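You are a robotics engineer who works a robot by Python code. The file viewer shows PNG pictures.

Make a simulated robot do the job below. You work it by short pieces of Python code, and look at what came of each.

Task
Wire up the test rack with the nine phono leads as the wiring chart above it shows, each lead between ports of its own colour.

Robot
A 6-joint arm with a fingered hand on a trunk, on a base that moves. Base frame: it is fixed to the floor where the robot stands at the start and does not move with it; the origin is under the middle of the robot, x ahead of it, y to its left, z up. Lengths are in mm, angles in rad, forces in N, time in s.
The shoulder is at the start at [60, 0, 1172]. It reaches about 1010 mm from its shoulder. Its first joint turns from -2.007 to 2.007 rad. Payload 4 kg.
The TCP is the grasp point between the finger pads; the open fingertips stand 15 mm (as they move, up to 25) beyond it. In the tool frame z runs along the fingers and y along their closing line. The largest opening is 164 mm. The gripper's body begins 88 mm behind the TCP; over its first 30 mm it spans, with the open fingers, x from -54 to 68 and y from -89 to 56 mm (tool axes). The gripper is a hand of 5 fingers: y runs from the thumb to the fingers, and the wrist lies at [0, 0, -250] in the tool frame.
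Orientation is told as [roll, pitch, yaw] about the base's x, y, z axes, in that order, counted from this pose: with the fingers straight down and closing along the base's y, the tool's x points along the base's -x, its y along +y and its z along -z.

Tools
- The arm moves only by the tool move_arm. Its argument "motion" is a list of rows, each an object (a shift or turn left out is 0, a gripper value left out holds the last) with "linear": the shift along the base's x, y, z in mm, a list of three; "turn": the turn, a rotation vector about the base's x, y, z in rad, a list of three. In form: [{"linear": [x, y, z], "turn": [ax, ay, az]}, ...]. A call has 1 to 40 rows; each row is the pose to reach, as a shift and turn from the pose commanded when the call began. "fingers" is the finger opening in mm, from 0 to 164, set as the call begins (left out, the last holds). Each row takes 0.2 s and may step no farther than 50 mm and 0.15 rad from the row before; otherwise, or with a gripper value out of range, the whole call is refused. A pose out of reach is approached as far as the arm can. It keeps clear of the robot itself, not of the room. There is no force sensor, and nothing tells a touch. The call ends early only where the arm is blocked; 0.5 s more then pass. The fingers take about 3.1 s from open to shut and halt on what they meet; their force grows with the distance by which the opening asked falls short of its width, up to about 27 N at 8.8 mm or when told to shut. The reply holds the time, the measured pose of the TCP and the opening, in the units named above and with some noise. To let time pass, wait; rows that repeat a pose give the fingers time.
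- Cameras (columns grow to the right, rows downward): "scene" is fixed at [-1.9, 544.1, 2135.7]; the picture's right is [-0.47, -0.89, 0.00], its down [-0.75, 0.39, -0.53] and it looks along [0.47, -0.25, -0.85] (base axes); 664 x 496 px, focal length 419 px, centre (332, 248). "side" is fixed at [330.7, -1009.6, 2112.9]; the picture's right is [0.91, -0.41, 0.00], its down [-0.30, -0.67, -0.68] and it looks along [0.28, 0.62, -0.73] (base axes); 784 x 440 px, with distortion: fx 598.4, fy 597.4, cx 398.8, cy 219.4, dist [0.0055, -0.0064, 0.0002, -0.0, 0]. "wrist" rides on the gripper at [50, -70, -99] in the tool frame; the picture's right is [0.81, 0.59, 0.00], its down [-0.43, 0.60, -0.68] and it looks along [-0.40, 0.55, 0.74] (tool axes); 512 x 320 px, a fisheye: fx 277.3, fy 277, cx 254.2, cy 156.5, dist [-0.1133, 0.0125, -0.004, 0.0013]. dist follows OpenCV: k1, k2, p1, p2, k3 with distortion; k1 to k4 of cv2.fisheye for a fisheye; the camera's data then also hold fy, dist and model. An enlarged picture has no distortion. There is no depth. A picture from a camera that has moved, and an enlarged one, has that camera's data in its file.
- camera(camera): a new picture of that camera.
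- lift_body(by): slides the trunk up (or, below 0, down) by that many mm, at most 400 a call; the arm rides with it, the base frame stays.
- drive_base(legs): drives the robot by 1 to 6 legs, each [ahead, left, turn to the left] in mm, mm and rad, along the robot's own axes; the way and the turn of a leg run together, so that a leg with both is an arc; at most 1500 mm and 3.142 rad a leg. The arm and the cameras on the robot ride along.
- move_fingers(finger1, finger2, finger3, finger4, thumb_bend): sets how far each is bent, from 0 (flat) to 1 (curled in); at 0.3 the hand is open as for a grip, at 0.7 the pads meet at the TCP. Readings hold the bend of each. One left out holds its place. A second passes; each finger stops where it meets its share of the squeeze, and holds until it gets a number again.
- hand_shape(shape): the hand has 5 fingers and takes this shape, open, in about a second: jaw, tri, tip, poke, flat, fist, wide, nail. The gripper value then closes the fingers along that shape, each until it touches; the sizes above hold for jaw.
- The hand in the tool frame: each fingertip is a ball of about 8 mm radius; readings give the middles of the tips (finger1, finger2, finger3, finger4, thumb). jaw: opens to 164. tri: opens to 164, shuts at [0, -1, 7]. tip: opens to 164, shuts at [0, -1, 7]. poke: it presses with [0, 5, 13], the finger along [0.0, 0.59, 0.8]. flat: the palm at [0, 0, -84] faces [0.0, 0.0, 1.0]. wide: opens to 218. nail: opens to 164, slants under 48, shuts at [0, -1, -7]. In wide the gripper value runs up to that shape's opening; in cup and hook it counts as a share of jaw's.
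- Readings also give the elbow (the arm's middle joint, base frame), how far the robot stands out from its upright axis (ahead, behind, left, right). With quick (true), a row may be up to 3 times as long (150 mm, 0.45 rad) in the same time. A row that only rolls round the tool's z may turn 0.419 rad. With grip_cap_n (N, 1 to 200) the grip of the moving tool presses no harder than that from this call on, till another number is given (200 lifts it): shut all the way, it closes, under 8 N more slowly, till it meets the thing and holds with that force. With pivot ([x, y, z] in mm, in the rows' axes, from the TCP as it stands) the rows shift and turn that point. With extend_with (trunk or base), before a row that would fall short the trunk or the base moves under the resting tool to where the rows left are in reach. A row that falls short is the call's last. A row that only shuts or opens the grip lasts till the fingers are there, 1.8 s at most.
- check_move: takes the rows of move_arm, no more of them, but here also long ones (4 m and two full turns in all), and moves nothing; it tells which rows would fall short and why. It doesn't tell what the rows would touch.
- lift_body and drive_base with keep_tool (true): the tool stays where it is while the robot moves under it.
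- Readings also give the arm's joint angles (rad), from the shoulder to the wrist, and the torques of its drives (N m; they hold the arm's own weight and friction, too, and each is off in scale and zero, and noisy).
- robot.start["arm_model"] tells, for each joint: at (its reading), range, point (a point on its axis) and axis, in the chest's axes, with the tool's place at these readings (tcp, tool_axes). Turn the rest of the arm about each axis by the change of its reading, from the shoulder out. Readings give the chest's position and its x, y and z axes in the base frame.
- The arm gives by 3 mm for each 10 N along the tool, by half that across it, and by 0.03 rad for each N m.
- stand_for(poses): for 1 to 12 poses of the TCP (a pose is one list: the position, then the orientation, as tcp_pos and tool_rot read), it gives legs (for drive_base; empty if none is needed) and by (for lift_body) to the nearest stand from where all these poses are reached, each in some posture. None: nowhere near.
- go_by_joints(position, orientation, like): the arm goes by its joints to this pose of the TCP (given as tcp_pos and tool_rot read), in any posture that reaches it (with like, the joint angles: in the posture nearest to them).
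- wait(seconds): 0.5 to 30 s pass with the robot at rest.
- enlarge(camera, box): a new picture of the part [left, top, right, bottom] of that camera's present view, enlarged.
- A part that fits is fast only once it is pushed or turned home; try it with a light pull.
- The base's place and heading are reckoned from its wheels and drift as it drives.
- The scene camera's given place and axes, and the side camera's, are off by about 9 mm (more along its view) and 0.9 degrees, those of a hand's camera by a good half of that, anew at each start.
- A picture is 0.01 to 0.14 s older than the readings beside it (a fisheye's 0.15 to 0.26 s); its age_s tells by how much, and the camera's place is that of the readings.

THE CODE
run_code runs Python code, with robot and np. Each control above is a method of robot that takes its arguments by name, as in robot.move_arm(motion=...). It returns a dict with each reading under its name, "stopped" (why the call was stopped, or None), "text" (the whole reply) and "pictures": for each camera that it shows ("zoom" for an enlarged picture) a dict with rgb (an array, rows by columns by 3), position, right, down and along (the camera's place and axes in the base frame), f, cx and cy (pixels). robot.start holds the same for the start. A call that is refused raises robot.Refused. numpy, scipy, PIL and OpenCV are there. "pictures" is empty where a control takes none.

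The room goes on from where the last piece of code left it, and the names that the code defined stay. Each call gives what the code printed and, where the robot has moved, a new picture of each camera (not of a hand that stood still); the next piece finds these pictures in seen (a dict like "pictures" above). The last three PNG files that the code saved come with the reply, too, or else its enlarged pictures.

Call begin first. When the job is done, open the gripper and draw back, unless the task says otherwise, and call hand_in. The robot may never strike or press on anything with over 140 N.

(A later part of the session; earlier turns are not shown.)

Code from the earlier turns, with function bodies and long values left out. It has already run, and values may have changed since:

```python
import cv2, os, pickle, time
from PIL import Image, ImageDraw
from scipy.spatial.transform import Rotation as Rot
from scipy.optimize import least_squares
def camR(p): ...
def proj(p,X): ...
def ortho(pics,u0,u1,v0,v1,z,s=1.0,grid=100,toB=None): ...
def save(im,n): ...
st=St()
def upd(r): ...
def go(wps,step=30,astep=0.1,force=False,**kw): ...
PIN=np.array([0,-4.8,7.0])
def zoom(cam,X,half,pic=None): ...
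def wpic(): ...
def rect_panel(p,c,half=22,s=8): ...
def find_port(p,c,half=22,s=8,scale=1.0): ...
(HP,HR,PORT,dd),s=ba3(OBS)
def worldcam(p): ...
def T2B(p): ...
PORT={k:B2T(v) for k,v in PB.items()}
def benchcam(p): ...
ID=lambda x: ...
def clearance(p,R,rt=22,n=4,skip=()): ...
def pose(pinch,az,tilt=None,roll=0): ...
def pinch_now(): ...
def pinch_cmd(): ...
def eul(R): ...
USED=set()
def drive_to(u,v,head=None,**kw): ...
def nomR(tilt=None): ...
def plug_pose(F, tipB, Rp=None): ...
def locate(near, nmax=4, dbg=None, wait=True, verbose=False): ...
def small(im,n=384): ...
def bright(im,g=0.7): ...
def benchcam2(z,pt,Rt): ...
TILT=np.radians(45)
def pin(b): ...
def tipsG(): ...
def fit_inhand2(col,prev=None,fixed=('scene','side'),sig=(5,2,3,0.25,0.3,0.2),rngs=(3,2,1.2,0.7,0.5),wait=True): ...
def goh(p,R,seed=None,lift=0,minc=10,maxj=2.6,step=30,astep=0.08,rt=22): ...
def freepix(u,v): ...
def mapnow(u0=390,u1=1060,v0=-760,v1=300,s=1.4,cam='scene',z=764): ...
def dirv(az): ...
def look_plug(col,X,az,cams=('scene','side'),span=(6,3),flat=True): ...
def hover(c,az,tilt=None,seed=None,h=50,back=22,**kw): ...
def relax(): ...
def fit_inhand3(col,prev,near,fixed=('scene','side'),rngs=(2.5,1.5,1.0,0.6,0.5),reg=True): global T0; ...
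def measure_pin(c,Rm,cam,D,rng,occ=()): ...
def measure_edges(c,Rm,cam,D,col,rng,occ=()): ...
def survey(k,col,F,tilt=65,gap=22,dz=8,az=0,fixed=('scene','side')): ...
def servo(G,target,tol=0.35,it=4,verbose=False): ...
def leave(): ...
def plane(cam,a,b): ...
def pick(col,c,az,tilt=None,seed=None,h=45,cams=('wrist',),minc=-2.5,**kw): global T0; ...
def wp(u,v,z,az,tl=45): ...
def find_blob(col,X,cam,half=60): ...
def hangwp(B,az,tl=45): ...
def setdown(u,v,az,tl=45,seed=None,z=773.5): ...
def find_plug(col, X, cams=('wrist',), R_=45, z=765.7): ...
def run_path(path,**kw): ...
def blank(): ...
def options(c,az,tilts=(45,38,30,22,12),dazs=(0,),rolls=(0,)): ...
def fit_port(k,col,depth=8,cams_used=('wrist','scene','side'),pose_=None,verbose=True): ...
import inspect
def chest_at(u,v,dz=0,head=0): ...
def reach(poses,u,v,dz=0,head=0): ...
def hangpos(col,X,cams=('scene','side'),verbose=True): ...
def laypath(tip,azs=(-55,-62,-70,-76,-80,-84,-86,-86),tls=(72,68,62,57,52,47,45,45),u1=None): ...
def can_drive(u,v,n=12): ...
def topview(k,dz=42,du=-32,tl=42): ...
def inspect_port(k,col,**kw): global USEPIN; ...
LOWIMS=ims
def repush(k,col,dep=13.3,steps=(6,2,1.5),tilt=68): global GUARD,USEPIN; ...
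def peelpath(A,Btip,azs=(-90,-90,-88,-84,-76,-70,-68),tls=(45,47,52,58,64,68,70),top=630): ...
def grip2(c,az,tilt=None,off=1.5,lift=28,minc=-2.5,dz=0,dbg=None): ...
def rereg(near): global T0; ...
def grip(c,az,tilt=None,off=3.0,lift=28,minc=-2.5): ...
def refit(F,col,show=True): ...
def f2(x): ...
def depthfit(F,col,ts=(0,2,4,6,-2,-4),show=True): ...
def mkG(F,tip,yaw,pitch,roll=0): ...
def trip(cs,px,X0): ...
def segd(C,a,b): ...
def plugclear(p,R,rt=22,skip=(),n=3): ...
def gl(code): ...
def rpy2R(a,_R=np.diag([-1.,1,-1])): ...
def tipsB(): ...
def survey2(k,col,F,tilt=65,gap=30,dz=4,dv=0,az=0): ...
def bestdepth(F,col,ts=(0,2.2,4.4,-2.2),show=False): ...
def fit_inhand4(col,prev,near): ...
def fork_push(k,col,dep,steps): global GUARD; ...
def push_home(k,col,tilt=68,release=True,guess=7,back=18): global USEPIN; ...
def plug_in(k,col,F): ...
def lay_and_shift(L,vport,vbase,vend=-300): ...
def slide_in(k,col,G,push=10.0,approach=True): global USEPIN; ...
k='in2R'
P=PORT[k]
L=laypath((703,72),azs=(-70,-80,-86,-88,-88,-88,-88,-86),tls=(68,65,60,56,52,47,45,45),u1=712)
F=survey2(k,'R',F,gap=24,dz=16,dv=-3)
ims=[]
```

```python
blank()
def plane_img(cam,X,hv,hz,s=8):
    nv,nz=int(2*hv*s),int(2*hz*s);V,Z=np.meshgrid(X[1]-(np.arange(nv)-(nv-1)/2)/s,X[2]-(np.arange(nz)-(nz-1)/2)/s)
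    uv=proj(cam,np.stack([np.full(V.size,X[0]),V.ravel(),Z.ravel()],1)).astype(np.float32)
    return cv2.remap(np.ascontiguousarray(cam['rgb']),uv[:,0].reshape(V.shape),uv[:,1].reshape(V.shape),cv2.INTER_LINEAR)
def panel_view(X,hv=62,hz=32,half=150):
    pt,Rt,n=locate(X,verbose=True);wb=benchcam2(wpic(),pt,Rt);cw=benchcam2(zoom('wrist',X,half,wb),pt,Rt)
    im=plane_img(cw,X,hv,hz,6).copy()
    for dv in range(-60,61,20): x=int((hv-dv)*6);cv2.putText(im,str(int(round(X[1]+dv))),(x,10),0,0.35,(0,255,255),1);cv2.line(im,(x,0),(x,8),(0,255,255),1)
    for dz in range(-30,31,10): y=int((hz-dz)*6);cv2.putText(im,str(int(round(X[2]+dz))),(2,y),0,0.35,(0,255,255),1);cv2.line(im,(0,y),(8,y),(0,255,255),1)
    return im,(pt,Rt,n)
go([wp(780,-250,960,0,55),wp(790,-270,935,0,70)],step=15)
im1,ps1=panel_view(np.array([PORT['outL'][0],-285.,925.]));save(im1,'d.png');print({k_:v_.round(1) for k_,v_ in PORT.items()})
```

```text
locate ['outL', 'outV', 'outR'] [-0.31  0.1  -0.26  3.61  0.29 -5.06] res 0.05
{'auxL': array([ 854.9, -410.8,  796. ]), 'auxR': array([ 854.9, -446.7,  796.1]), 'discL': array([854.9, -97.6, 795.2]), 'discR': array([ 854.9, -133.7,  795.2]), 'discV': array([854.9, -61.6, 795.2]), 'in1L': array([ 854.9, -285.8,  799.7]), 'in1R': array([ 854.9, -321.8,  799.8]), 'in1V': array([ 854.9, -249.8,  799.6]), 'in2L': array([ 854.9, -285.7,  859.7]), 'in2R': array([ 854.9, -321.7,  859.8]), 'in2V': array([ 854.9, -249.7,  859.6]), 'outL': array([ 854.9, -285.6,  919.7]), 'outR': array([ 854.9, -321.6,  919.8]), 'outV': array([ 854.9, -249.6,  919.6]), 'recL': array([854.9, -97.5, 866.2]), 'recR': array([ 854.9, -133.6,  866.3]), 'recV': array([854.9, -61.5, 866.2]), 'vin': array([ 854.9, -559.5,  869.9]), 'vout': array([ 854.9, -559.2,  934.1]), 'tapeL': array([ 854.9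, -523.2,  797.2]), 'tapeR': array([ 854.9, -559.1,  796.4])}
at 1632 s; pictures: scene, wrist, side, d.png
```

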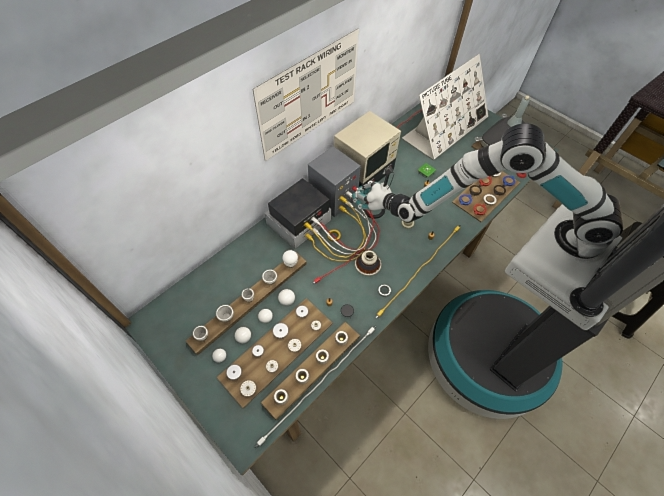

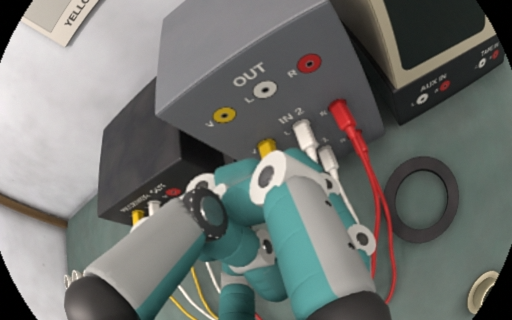

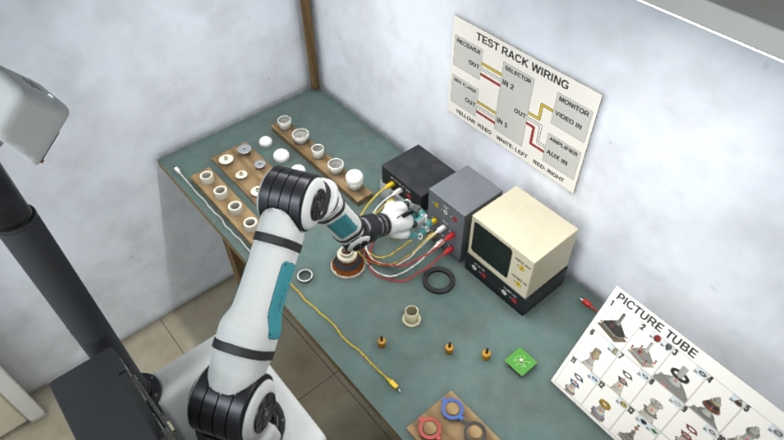

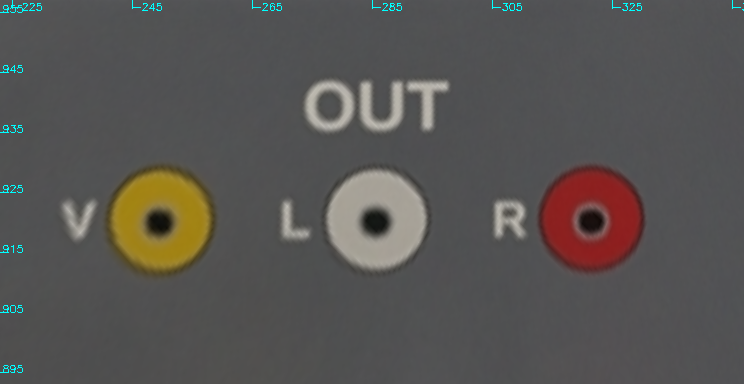

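```python
blank()
TEMPL={}
def add_templ(name,X,hv,hz,ps):
    pt,Rt,n=ps;X=np.array(X,float);wb=benchcam2(wpic(),pt,Rt);dist=np.linalg.norm(X-wb['position'])
    cw=benchcam2(zoom('wrist',X,int(np.clip(277*(hv+8)/dist,32,80)),wb),pt,Rt)
    im=plane_img(cw,X,hv,hz);TEMPL[name]=dict(X=X,hv=hv,hz=hz,im=im.astype(np.float32).mean(2));return im
def find_templ(cw,T,mv=5,mz=9):
    im=plane_img(cw,T['X'],T['hv']+mv,T['hz']+mz).astype(np.float32).mean(2)
    r_=cv2.matchTemplate(cv2.GaussianBlur(im,(0,0),1.5),cv2.GaussianBlur(T['im'],(0,0),1.5),cv2.TM_CCOEFF_NORMED);iy,ix=np.unravel_index(r_.argmax(),r_.shape)
    if not(0<iy<r_.shape[0]-1 and 0<ix<r_.shape[1]-1): return None,0
    fx=ix+0.5*(r_[iy,ix-1]-r_[iy,ix+1])/(r_[iy,ix-1]-2*r_[iy,ix]+r_[iy,ix+1]-1e-9);fy=iy+0.5*(r_[iy-1,ix]-r_[iy+1,ix])/(r_[iy-1,ix]-2*r_[iy,ix]+r_[iy+1,ix]-1e-9)
    return T['X']-[0,(fx-(r_.shape[1]-1)/2)/8,(fy-(r_.shape[0]-1)/2)/8],float(r_.max())
def locate(near,nmax=4,dbg=None,wait=True,verbose=False,ports=True,templ=True):
    if wait: upd(robot.wait(seconds=0.5))
    w=wpic();wb=benchcam(w);obs=[]
    def vis(X):
        uv=proj(wb,X)[0];d=X-wb['position'];dist=np.linalg.norm(d)
        return dist if freepix(*uv) and d@wb['along']/dist>0.55 and dist<260 and d[0]/dist>0.17 else None
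    for k in sorted(PORT,key=lambda k:np.linalg.norm(PORT[k]-near)):
        if k in USED or len(obs)>=nmax or not ports: continue
        X=PORT[k];dist=vis(X)
        if dist is None: continue
        z=zoom('wrist',X,int(np.clip(277*20/dist,32,70)),wb);zw=worldcam(z)
        cc_,sc,im=find_port(zw,X,half=16)
        if cc_ is not None and sc>0.85:
            dd=camR(zw).T@(T2B(cc_)-zw['position']);obs.append((k,X,dd/np.linalg.norm(dd),0.08))
    for k in sorted(TEMPL,key=lambda k:np.linalg.norm(TEMPL[k]['X']-near)):
        T=TEMPL[k];dist=vis(T['X'])
        if not templ or len(obs)>=3 or dist is None or np.linalg.norm(T['X']-near)>110: continue
        cw=benchcam(zoom('wrist',T['X'],int(np.clip(277*(T['hv']+10)/dist,32,90)),wb));cc_,sc=find_templ(cw,T)
        if verbose: print('  ',k,round(sc,2))
        if cc_ is not None and sc>0.8:
            dd=camR(cw).T@(cc_-np.array(cw['position']));obs.append((k,T['X'],dd/np.linalg.norm(dd),0.15))
    c0=np.array(wb['position']);Rc0=camR(wb)
    def f(x):
        c=c0+x[:3];Rc=Rot.from_rotvec(x[3:]/1000).as_matrix()@Rc0;res=[]
        for k,X,dc,sg in obs:
            d=Rc@dc;v=X-c;res.append((v-d*(v@d))/sg)
        res.append(x/np.array([1,1,1,2,2,2.]));return np.concatenate(res)
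    s=least_squares(f,np.zeros(6),loss='soft_l1');x=s.x
    Rt=Rot.from_rotvec(x[3:]/1000).as_matrix()@Rc0@HR.T;pt=c0+x[:3]-Rt@HP
    if verbose: print('locate',[o[0] for o in obs],x,'res',round(float(np.abs(s.fun[:-6]).max()*0.1),2) if obs else None)
    return pt,Rt,len(obs)
U_=854.9
tims=[add_templ('sOUT',(U_,-285.7,939.2),14,6,ps1),add_templ('sV',(U_,-235.9,920),4,4.5,ps1),add_templ('sL',(U_,-272.0,920),4,4.5,ps1),add_templ('sR',(U_,-307.8,920),4,4.5,ps1)]
go([wp(815,-284,935,0,50)],step=12);near=PORT['outL']
for kw in (dict(templ=False),dict(ports=False)):
    pt,Rt,n=locate(near,verbose=True,**kw);print(pt+Rt@(PIN+nomR()@[35,0,0]))
save(np.hstack([cv2.resize(t,(t.shape[1]*96//t.shape[0],96)) for t in tims]),'d.png')
```

```text
locate ['outL', 'outV', 'outR'] [  0.11  -0.71   1.22   0.85  -0.25 -10.1 ] res 0.06
[ 850.45 -285.02  938.29]
   sL 1.0
   sOUT 0.97
   sR 1.0
locate ['sL', 'sOUT', 'sR'] [ 0.72 -1.02  0.51  0.1  -0.33 -1.15] res 0.11
[ 850.49 -284.93  937.53]
at 1635 s; pictures: scene, wrist, side, d.png
```

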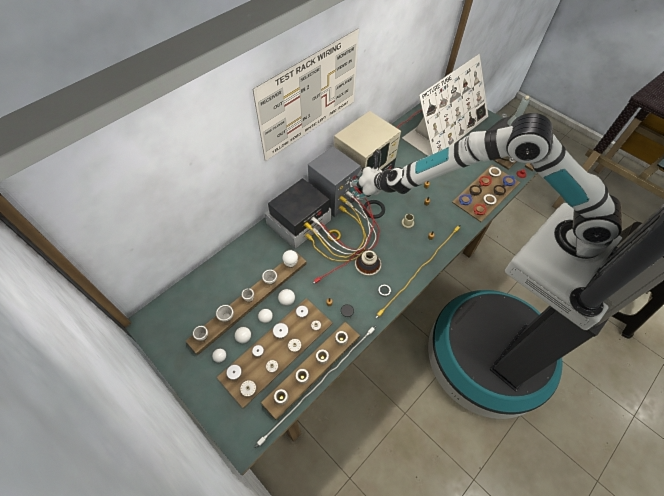

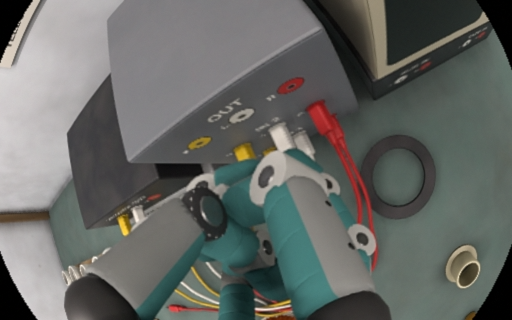

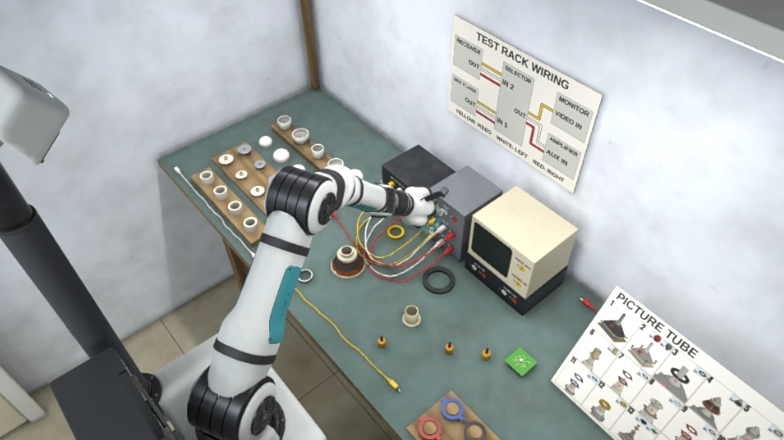

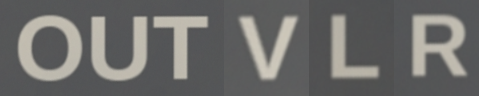

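```python
blank()
go([wp(760,-300,965,0,60)],step=20)
r=drive_to(52,-350)
go([wp(790,-125,900,0,70)],step=15)
print(rereg(PORT['recR']),rereg(PORT['recR']))
im1,ps1=panel_view(np.array([U_,-115.,872.]));save(im1,'d.png')
```

```text
base [  49.34 -354.89    0.13] 0.004
(array([ 0.96, -3.37,  0.2 ]), 1) (array([ 0.5 , -1.3 ,  0.04]), 1)
locate ['recR'] [ 0.22 -0.51  0.01 -0.27 -0.13 -0.28] res 0.0
at 1641 s; pictures: scene, wrist, side, d.png
```

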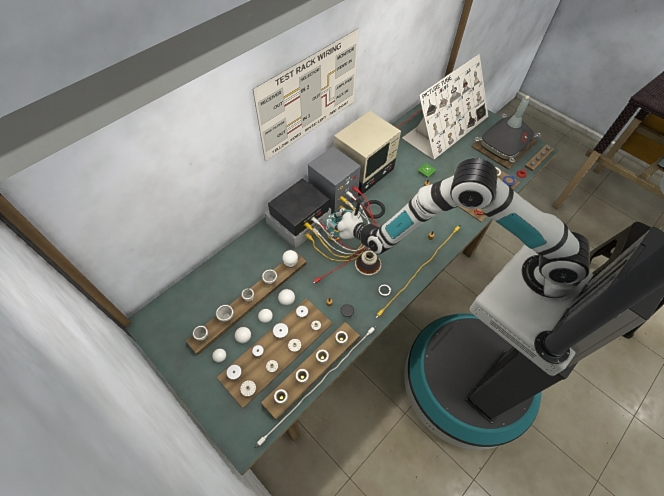

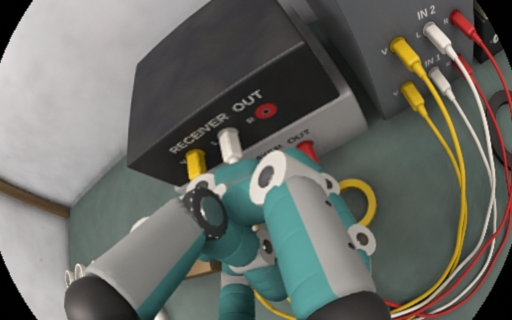

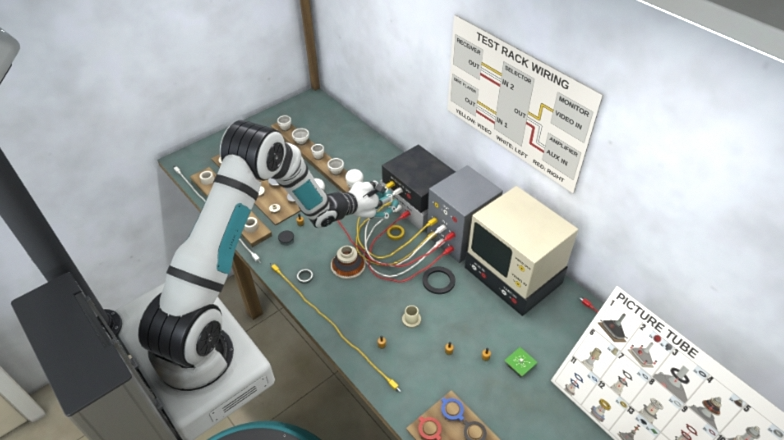

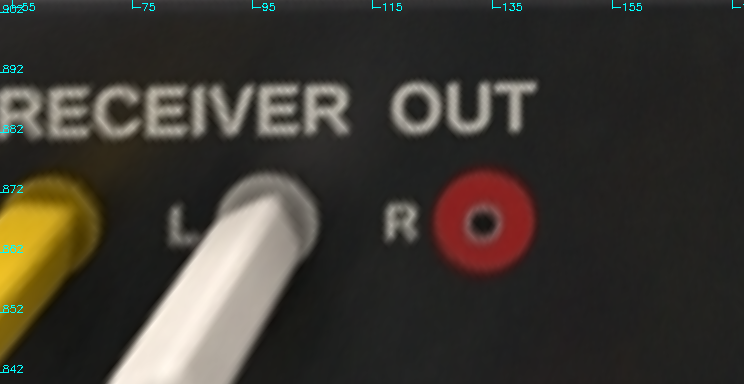

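```python
blank()
add_templ('rOUT',(U_,-130.3,886),13.5,5.8,ps1);add_templ('rVER',(U_,-99.5,885.5),13.5,5.8,ps1);add_templ('rR',(U_,-119.7,867),3.8,4.5,ps1)
go([wp(735,-100,950,0,55)],step=20)
goh(*wp(704,-20,920,88),seed=[-0.3,1.1,0,1.3,-1.9,-0.8,-2.2]);print(st.q)
F=find_plug('R',(695,40),cams=('wrist',),R_=40)
c=F['c'].copy();c[2]=765.7;options(c,F['az'],tilts=(45,),dazs=(0,-12))
wb=benchcam(wpic());cw=benchcam(zoom('wrist',[700,0,762],130,wb))
save(np.hstack([F['img'],cv2.resize(bright(ortho([cw],610,790,-100,100,762,2,grid=20,toB=ID)),(284,256))]),'d.png')
```

```text
[-0.27  0.86  0.    1.5  -2.04 -0.86 -2.06]
coarse 1.0 [690.   38.5 765.7] 84
plug [690.65  37.07 765.74] ypr [83.98  1.81 -1.88] [82] 69
45 0 0 [('cupboard', 49.7), ('pot4', 49.8)] [(array([-0.37,  1.17,  1.37,  1.36,  0.7 ,  0.91]), 0.72)]
45 -12 0 [('pot4', 44.5), ('cupboard', 56.6)] [(array([-0.4 ,  1.11,  1.49,  1.65,  0.56,  0.8 ]), 0.85)]
at 1647 s; pictures: scene, wrist, side, d.png
```

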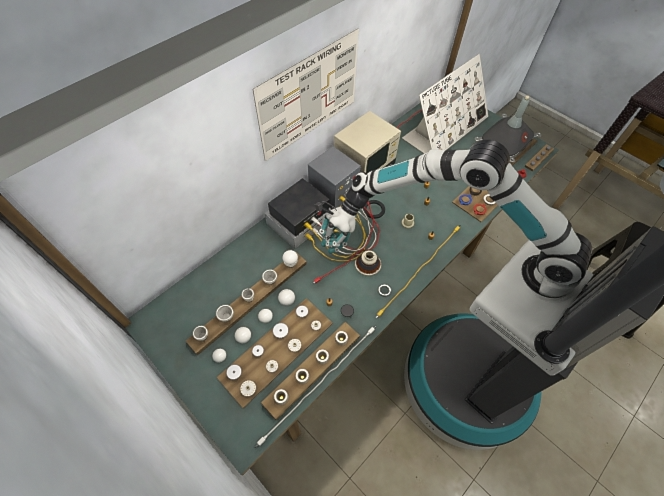

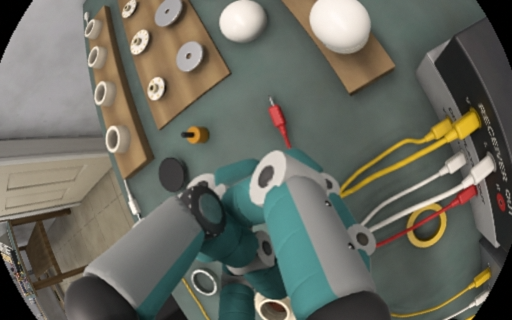

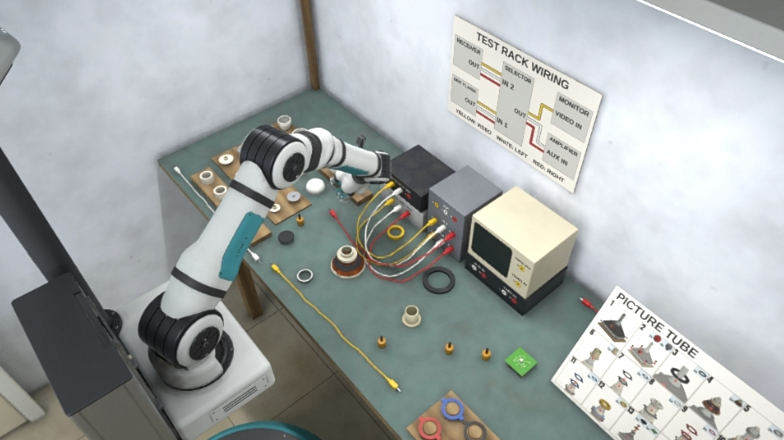

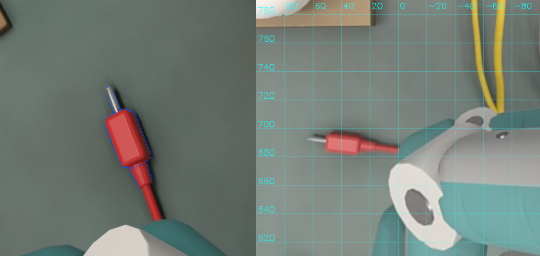

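```python
blank()
F=pick('R',c,F['az'])
tG=tipsG();assert max(-tG[1],-tG[4])<14.5 and abs(tG[0]+tG[3])<5 and F['good']>25,tG
k='recR';P=PORT[k]
go([wp(700,5,895,65)],step=15,astep=0.07)
goh(*wp(745,P[1]+15,P[2]+70,5,55),seed=[-0.45,1,0,1.6,-2.3,0.6,-0.5],step=15,astep=0.06);print(st.q,tipsG())
go([wp(775,P[1],P[2]+35,0,60)],step=15,astep=0.07);print(rereg(P))
F=fit_inhand2('R',None,fixed=())
F=survey2(k,'R',F,gap=26,dz=14,dv=-22);save(F['img'],'d.png')
```

```text
plug [691.07  36.51 765.81] ypr [84.46  1.5  -1.75] [64] 59
tightened
tips [-12.5 -16.2   8.3  11.1 -17.2   9.5] -> [-16.4  -9.2   8.3   7.8 -10.1   5.9] gap 24.3
 wrist only: tip [36.81 -3.69  9.23] [-9.4  -6.19  6.73] 42 42
in hand: centre-mid [ 6.28 -3.86  1.01] tip [36.81 -3.69  9.23] yaw,pitch(down+),roll [-9.4  -6.19  6.73] n [42] 42
Traceback (most recent call last):
  File "code198", line 4, in <module>
    tG=tipsG();assert max(-tG[1],-tG[4])<14.5 and abs(tG[0]+tG[3])<5 and F['good']>25,tG
                      ^^^^^^^^^^^^^^^^^^^^^^^^^^^^^^^^^^^^^^^^^^^^^^^^^^^^^^^^^^^^^^^
AssertionError: [-16.4  -9.2   8.3   7.8 -10.1   5.9]
at 1662 s; pictures: scene, wrist, side, d.png
```

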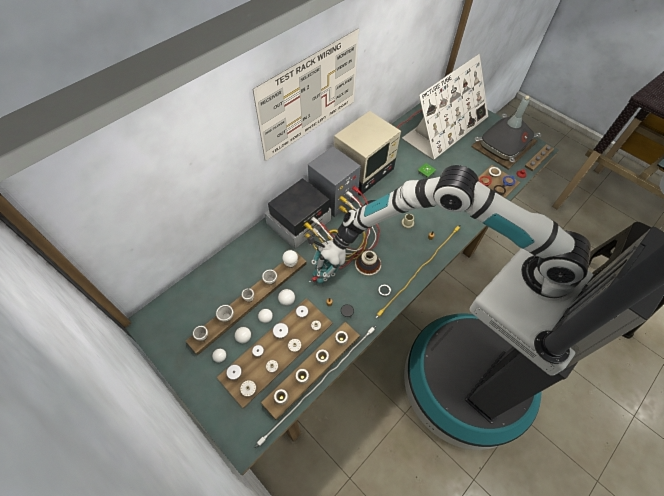

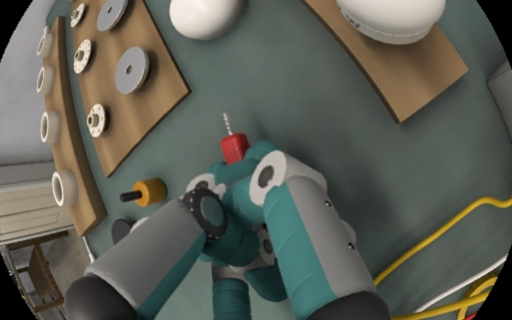

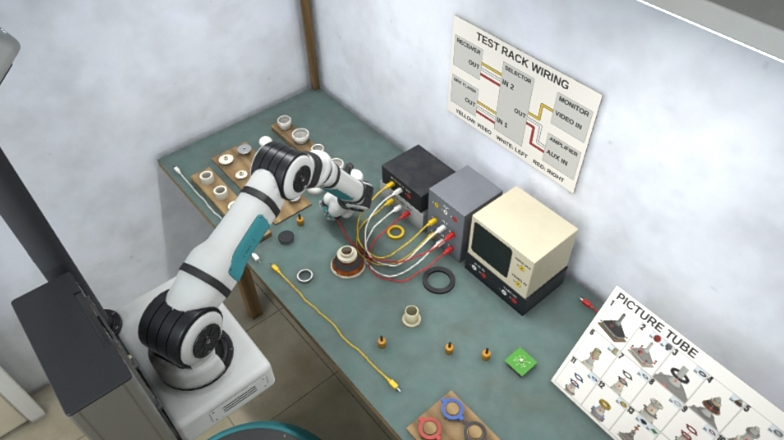

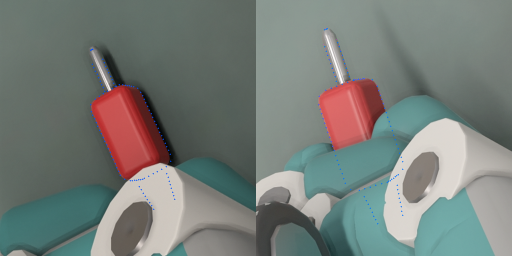

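```python
blank()
def grip(c,az,tilt=None,off=3.0,lift=28,minc=-2.5):
    d=dirv(az);b=c-off*d;a=TILT if tilt is None else tilt
    cl=[x for x in clearance(*pose(b+[0,0,4.5],az,tilt),26) if x[0]!='table'];assert cl[0][1]>minc,cl
    if abs(st.r['bend'][1]-0.605)>0.012 or abs(st.r['bend'][2]-0.605)>0.012: pin(0.605)
    go([pose(b+[0,0,22],az,tilt)],step=20);go([pose(b+[0,0,5.5+4.9*np.sin(a)],az,tilt)],step=6)
    pin(0.625);e=pinch_cmd()-pinch_now();e=np.clip(e,-1.2,1.2);b=b+0.6*e;print('sag',-e)
    go([pose(b+[0,0,4.9],az,tilt)],step=6)
    for b_ in (0.64,0.655,0.67): pin(b_)
    upd(robot.wait(seconds=2));t1=tipsG()
    go([pose(b+[0,0,7],az,tilt)],step=3);t=tipsG()
    if max(-t[1],-t[4])>14.5: pin(0.668);upd(robot.wait(seconds=1));print('tightened')
    go([pose(b+[0,0,lift],az,tilt)],step=10)
    t=tipsG();print('tips',t1,'->',t,'gap',round(float(np.linalg.norm(st.tips[1]-st.tips[2])),1))
def goodgrip(F): 
    t=tipsG();return max(-t[1],-t[4])<14.5 and abs(t[0]+t[3])<5 and F['good']>25 and np.abs(eul(nomR().T@F['R'])[:2]).max()<12
setdown(700,32,78,z=772)
F=find_plug('R',(702,42),cams=('wrist',),R_=25)
c=F['c'].copy();c[2]=765.7;assert F['good']>45
grip(c,F['az'],off=3.5)
F2=fit_inhand2('R',None,fixed=());save(np.hstack([F['img'],small(F2['img'],256)]),'d.png');F=F2;print(goodgrip(F))
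```

```text
coarse 0.96 [702.5  42.  765.7] 78
plug [702.8   40.09 765.46] ypr [74.6   2.36 -0.93] [82] 65
sag [-0.54 -1.17 -1.2 ]
tightened
tips [-12.  -16.1   7.7  10.7 -15.9   8.2] -> [-10.8  -9.1   5.2  12.2 -10.1   6. ] gap 23.0
 wrist only: tip [35.45 -4.46 11.94] [-2.46 -7.76 10.22] 43 43
in hand: centre-mid [ 5.71 -2.68  1.93] tip [35.45 -4.46 11.94] yaw,pitch(down+),roll [-2.46 -7.76 10.22] n [43] 43
True
at 1682 s; pictures: scene, wrist, side, d.png
```

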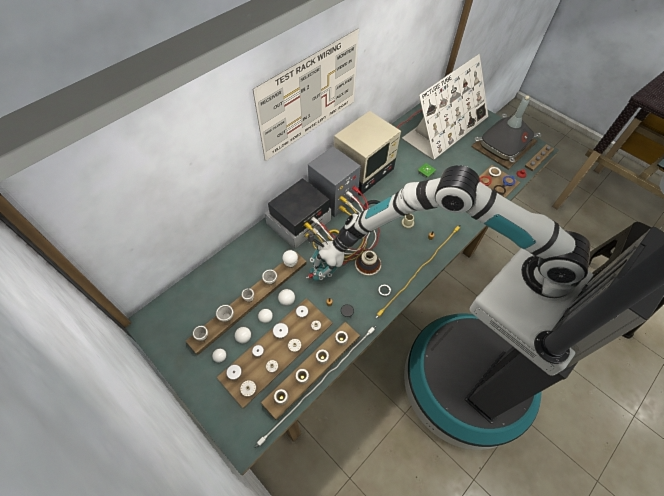

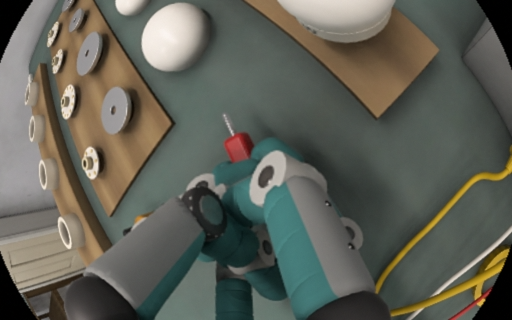

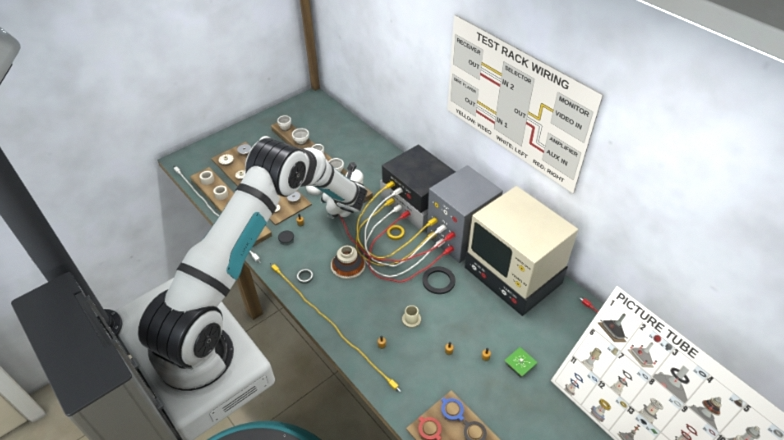

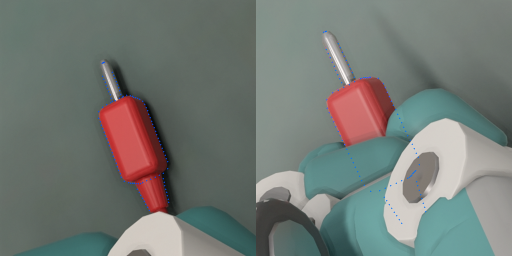

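```python
blank()
k='recR';P=PORT[k]
go([wp(700,5,895,62)],step=15,astep=0.07)
goh(*wp(745,P[1]+15,P[2]+70,5,55),seed=[-0.45,1,0,1.6,-2.3,0.6,-0.5],step=15,astep=0.06);print(st.q,tipsG())
go([wp(775,P[1],P[2]+35,0,60)],step=15,astep=0.07);print(rereg(P))
F=fit_inhand2('R',None,fixed=())
F=survey2(k,'R',F,gap=26,dz=14,dv=-22);save(F['img'],'d.png')
```

```text
[-0.46  0.66  0.    1.96 -2.46  0.5  -0.39] [-10.8  -9.1   5.2  12.2 -10.1   6. ]
(array([ 1.38, -0.03,  0.54]), 3)
 wrist only: tip [36.7  -2.47  7.35] [-2.43 -6.58  4.4 ] 42 40
in hand: centre-mid [ 6.89 -0.7  -2.14] tip [36.7  -2.47  7.35] yaw,pitch(down+),roll [-2.43 -6.58  4.4 ] n [42] 40
ports 3 drift [-0.02 -0.47  0.28] | centre-mid [ 5.74 -2.36  1.12] tip [35.72 -3.28  8.69] ypr [-0.5  -2.24  6.81] n [38, 5, 40] 64
    0 [35.86 -3.33  8.82] [-1.11 -3.45  6.71] 60 [39, 6, 39]
    2.2 [36.67 -1.79  6.22] [-2.6  -5.85 10.33] 58 [39, 39, 40]
    4.4 [36.52 -0.79  4.58] [-0.1  -1.72 10.37] 65 [34, 39, 41]
    -2.2 [35.69 -3.09  8.39] [ 0.02 -1.44  6.45] 61 [36, 5, 40]
best: tip [36.52 -0.79  4.58] ypr [-0.1  -1.72 10.37] 65 [34, 39, 41]
at 1693 s; pictures: scene, wrist, side, d.png
```

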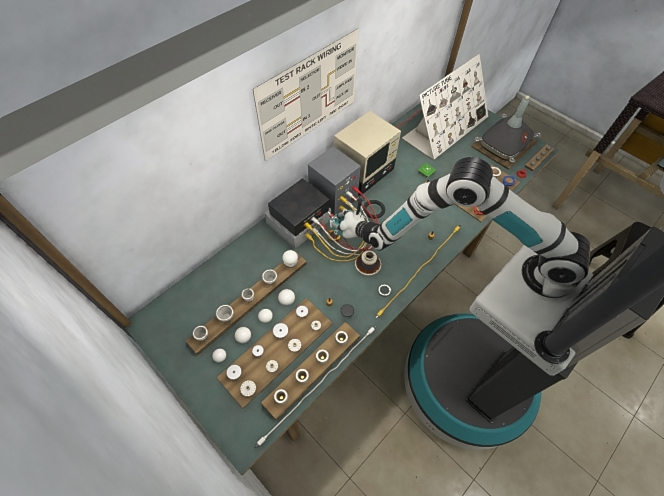

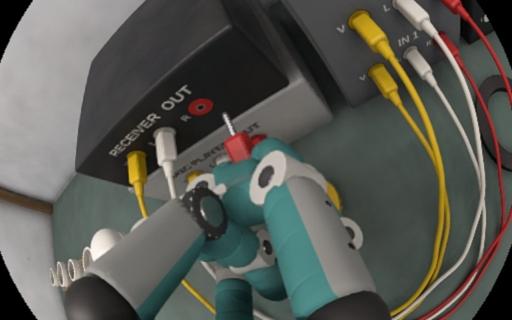

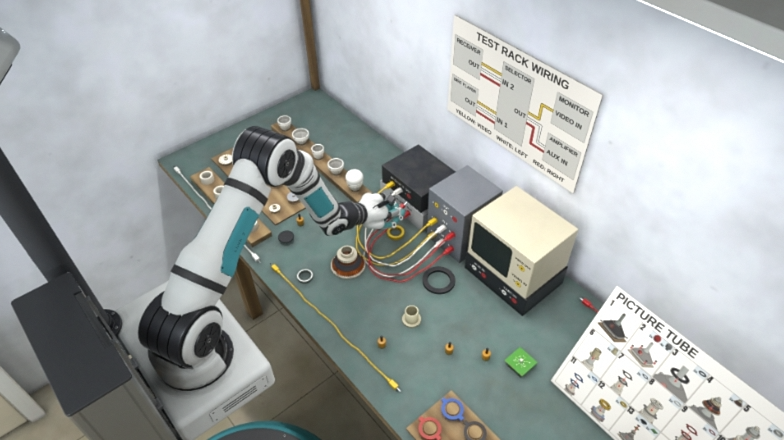

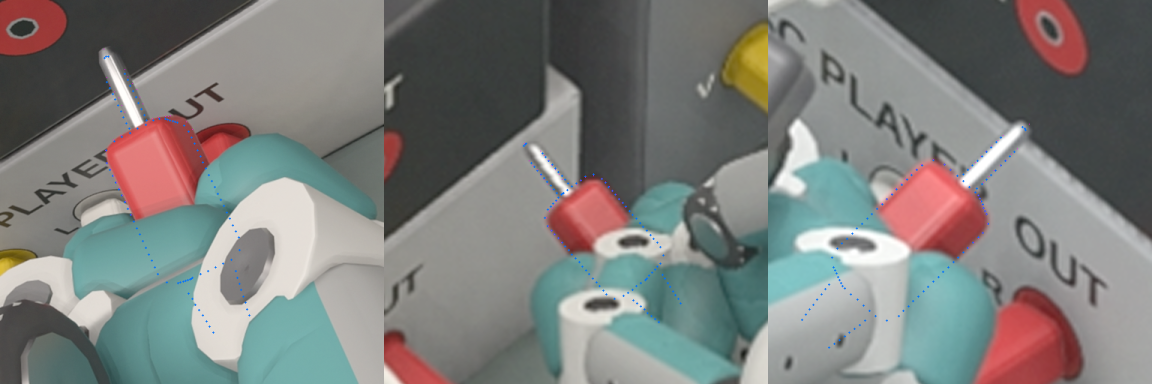

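```python
blank()
G=mkG(F,(36.9,-1.1,5.1),-1.0,-3.2,0)
Fq=plug_in(k,'R',G)
```

```text
servo ports 3 err [ 0.04 -0.24 -0.06]
tip shift in picture [-0.03 -0.09 -0.05] 38
recR depth 5.9 ypr [ 5. -1.  6.] 17 / 21
hand-model tip [10.08  0.03  0.4 ] [ -9.4 -16.2   6.4  12.9 -13.3   7.2]
recR depth 6.0 ypr [ 4. -1. -2.] 45 / 52
recR depth 9.3 ypr [  3.   0. -12.] 39 / 41
  pushed 8 fork [-35.95   1.15   0.07] [ -8.8 -14.2   6.7  14.  -15.    7. ] j1,j6 [3.91 1.8 ]
recR depth 12.7 ypr [  1.   1. -17.] 36 / 38
  pushed 11 fork [-34.18  -1.33  -0.77] [-11.  -13.1   6.6   7.  -11.2   4.5] j1,j6 [2.06 2.47]
recR depth 13.7 ypr [  0.   1. -16.] 34 / 35
  pushed 13 fork [-32.95  -0.73  -0.26] [-11.  -13.1   6.6   8.1 -10.6   4.6] j1,j6 [2.54 2.54]
recR depth 13.4 ypr [  3.   1. -16.] 53 / 55
HOME recR
at 1719 s; pictures: scene, wrist, side, d.png
```

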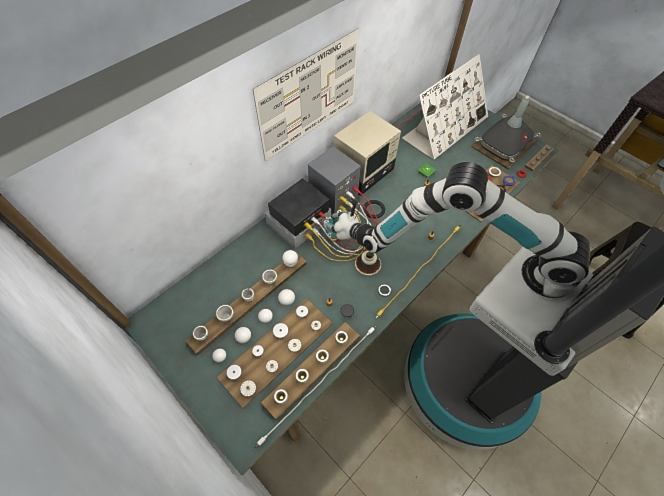

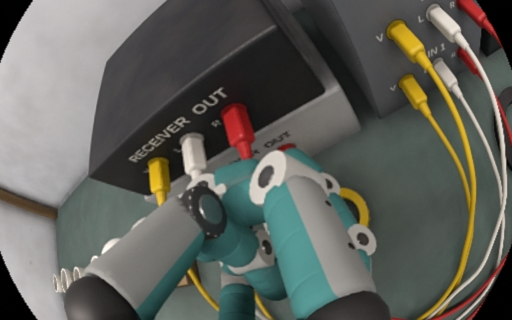

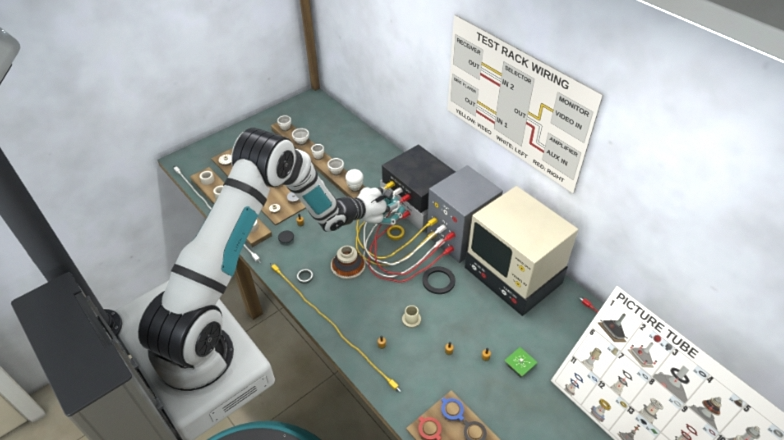

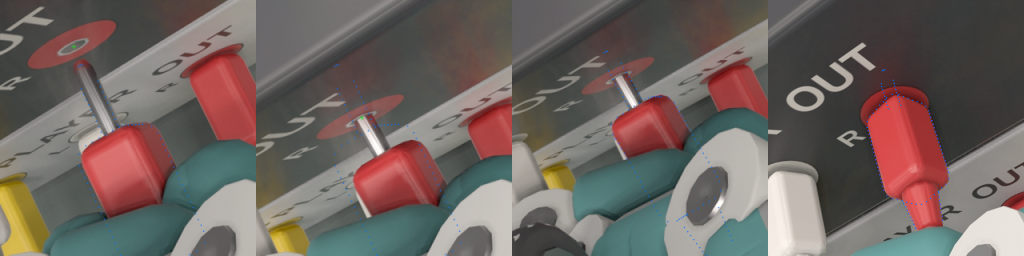

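```python
blank()
leave();W=topview('recR');go([W],step=15);im_,Fq=inspect_port('recR','R');Image.fromarray(np.hstack([im_,LOWIMS[2]])).save('g.png')
go([wp(770,-120,960,-15,48),wp(640,-200,1150,-35,70),wp(640,-200,1300,-40,85)],step=30);print(st.q)
m1=mapnow(390,1060,-900,120,1.45,cam='side');save(m1,'d.png')
```

```text
recR depth 13.6 ypr [  2.  -0. -11.] 38 / 39
Traceback (most recent call last):
  File "code202", line 4, in <module>
    go([wp(770,-120,960,-15,48),wp(640,-200,1150,-35,70),wp(640,-200,1300,-40,85)],step=30);print(st.q)
    ~~^^^^^^^^^^^^^^^^^^^^^^^^^^^^^^^^^^^^^^^^^^^^^^^^^^^^^^^^^^^^^^^^^^^^^^^^^^^^^^^^^^^^^
  File "code9", line 65, in go
    if (e>0.01 or m<0.0 or mj>0.6) and not force: raise RuntimeError(f'path bad q={q} e={e:.3f} margin={m:.2f} jump={mj:.2f}')
                                                  ^^^^^^^^^^^^^^^^^^^^^^^^^^^^^^^^^^^^^^^^^^^^^^^^^^^^^^^^^^^^^^^^^^^^^^^^^^^^
RuntimeError: path bad q=[-0.76  0.15  0.    1.96 -1.55  1.43 -1.03] e=0.000 margin=-0.02 jump=0.14
at 1723 s; pictures: scene, wrist, side, d.png, g.png
```

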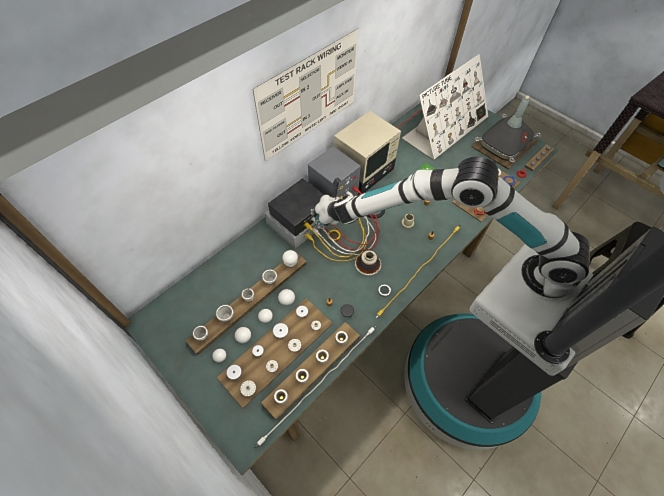

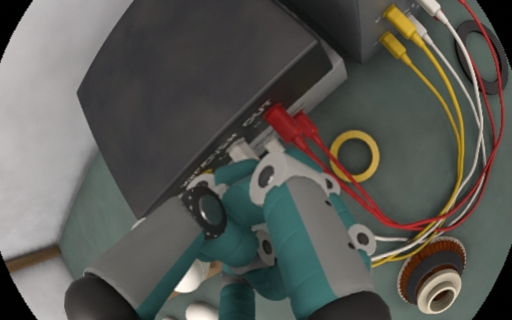

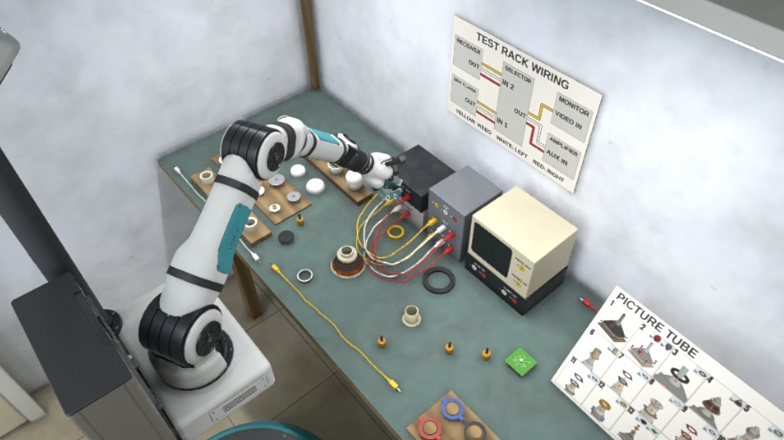

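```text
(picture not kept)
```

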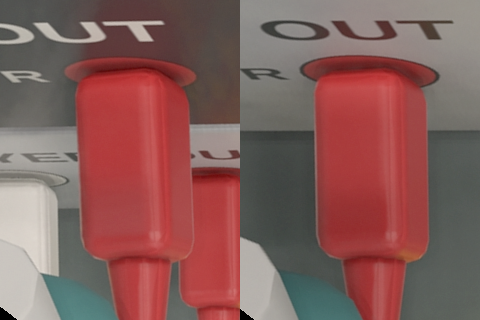

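```python
blank()
go([wp(770,-120,960,-15,48),wp(640,-150,1100,-15,60),wp(620,-100,1200,-10,70)],step=30);print(st.q)
m1=mapnow(390,1060,-900,120,1.45,cam='side');save(m1,'d.png')
Image.fromarray(robot.enlarge(camera='side',box=[430,5,630,200])['pictures']['zoom']['rgb']).save('g.png')
```

```text
[-0.81  0.06  0.    2.18 -1.63  0.91 -0.98]
at 1726 s; pictures: scene, wrist, side, d.png, g.png
```

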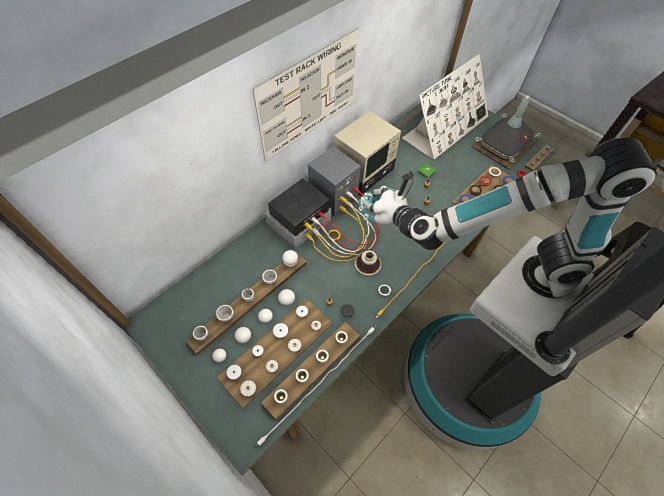

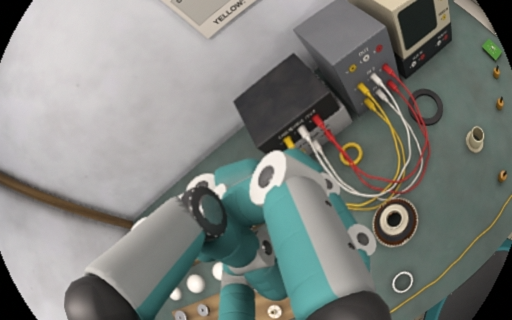

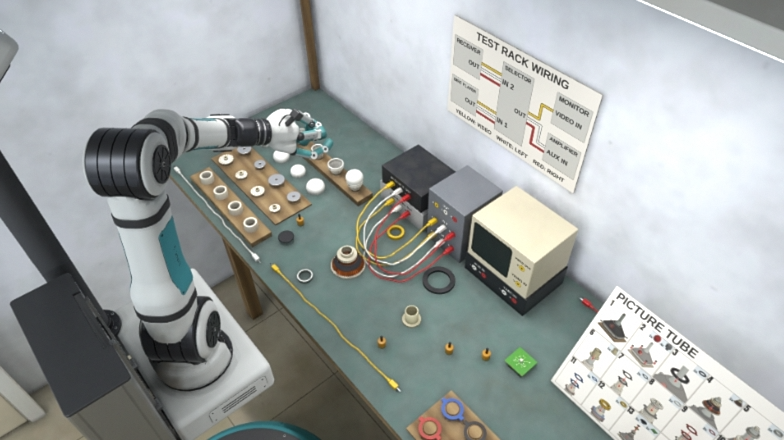

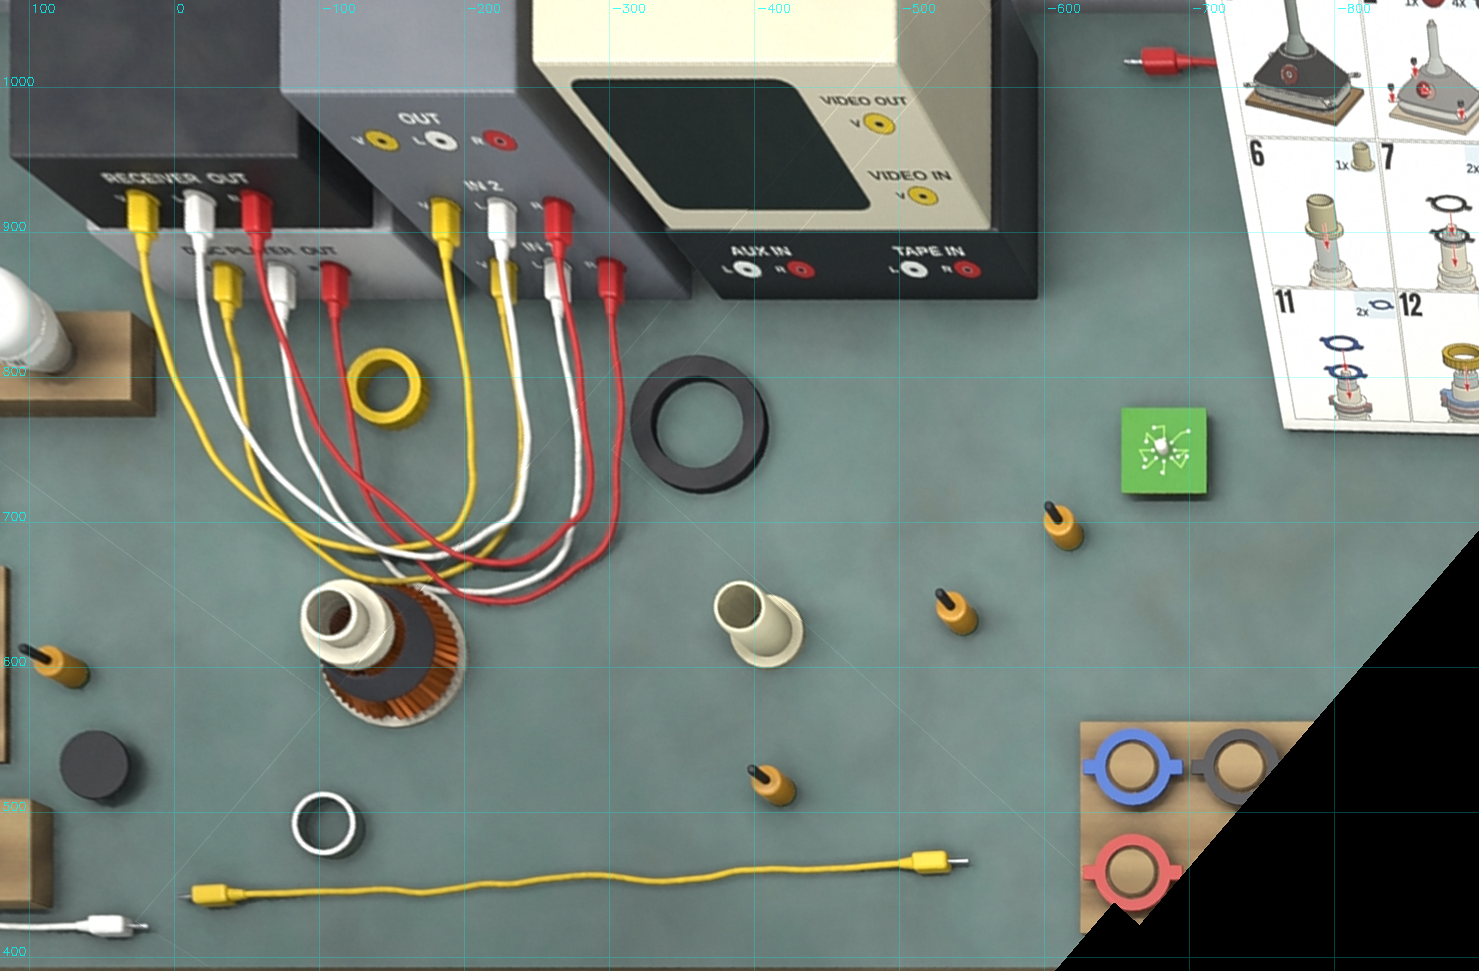

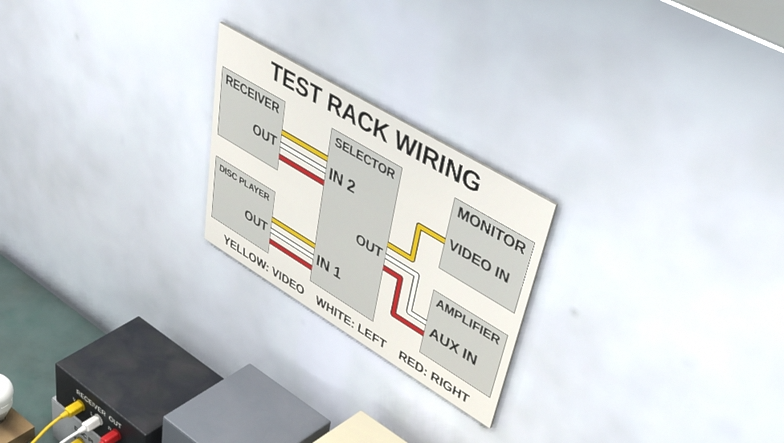

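```python
blank()
F=find_plug('W',(421,42),cams=('scene','side'),R_=20);cW=F['c'].copy();cW[2]=765.7;azW=F['az']
for tl in (45,38):
    for da in (0,8,14,20):
        a_=azW+np.radians(da);print(tl,da,[x for x in clearance(*pose(cW-3*dirv(a_)+[0,0,4.5],a_,np.radians(tl)),26) if x[0]!='table'][:2])
Image.fromarray(F['img']).save('g.png')
z1=robot.enlarge(camera='scene',box=[380,40,520,180])['pictures']['zoom']['rgb'];z2=robot.enlarge(camera='side',box=[540,260,680,400])['pictures']['zoom']['rgb']
save(np.hstack([small(z1,640),small(z2,640)]),'d.png')
```

```text
coarse 0.97 [421.5  41.5 765.7] -90
plug [421.05  42.08 765.87] ypr [-89.86  -0.     0.01] [53, 76] 83
45 0 [('sockboard', -10.1), ('s1', -7.0)]
45 8 [('sockboard', -10.1), ('s1', 0.1)]
45 14 [('sockboard', -10.1), ('s1', 7.4)]
45 20 [('sockboard', -10.1), ('s1', 14.8)]
38 0 [('sockboard', -5.0), ('s1', 0.1)]
38 8 [('sockboard', -5.3), ('s1', 4.3)]
38 14 [('sockboard', -7.3), ('s1', 9.8)]
38 20 [('sockboard', -8.8), ('s1', 15.6)]
at 1726 s; pictures: g.png, d.png
```

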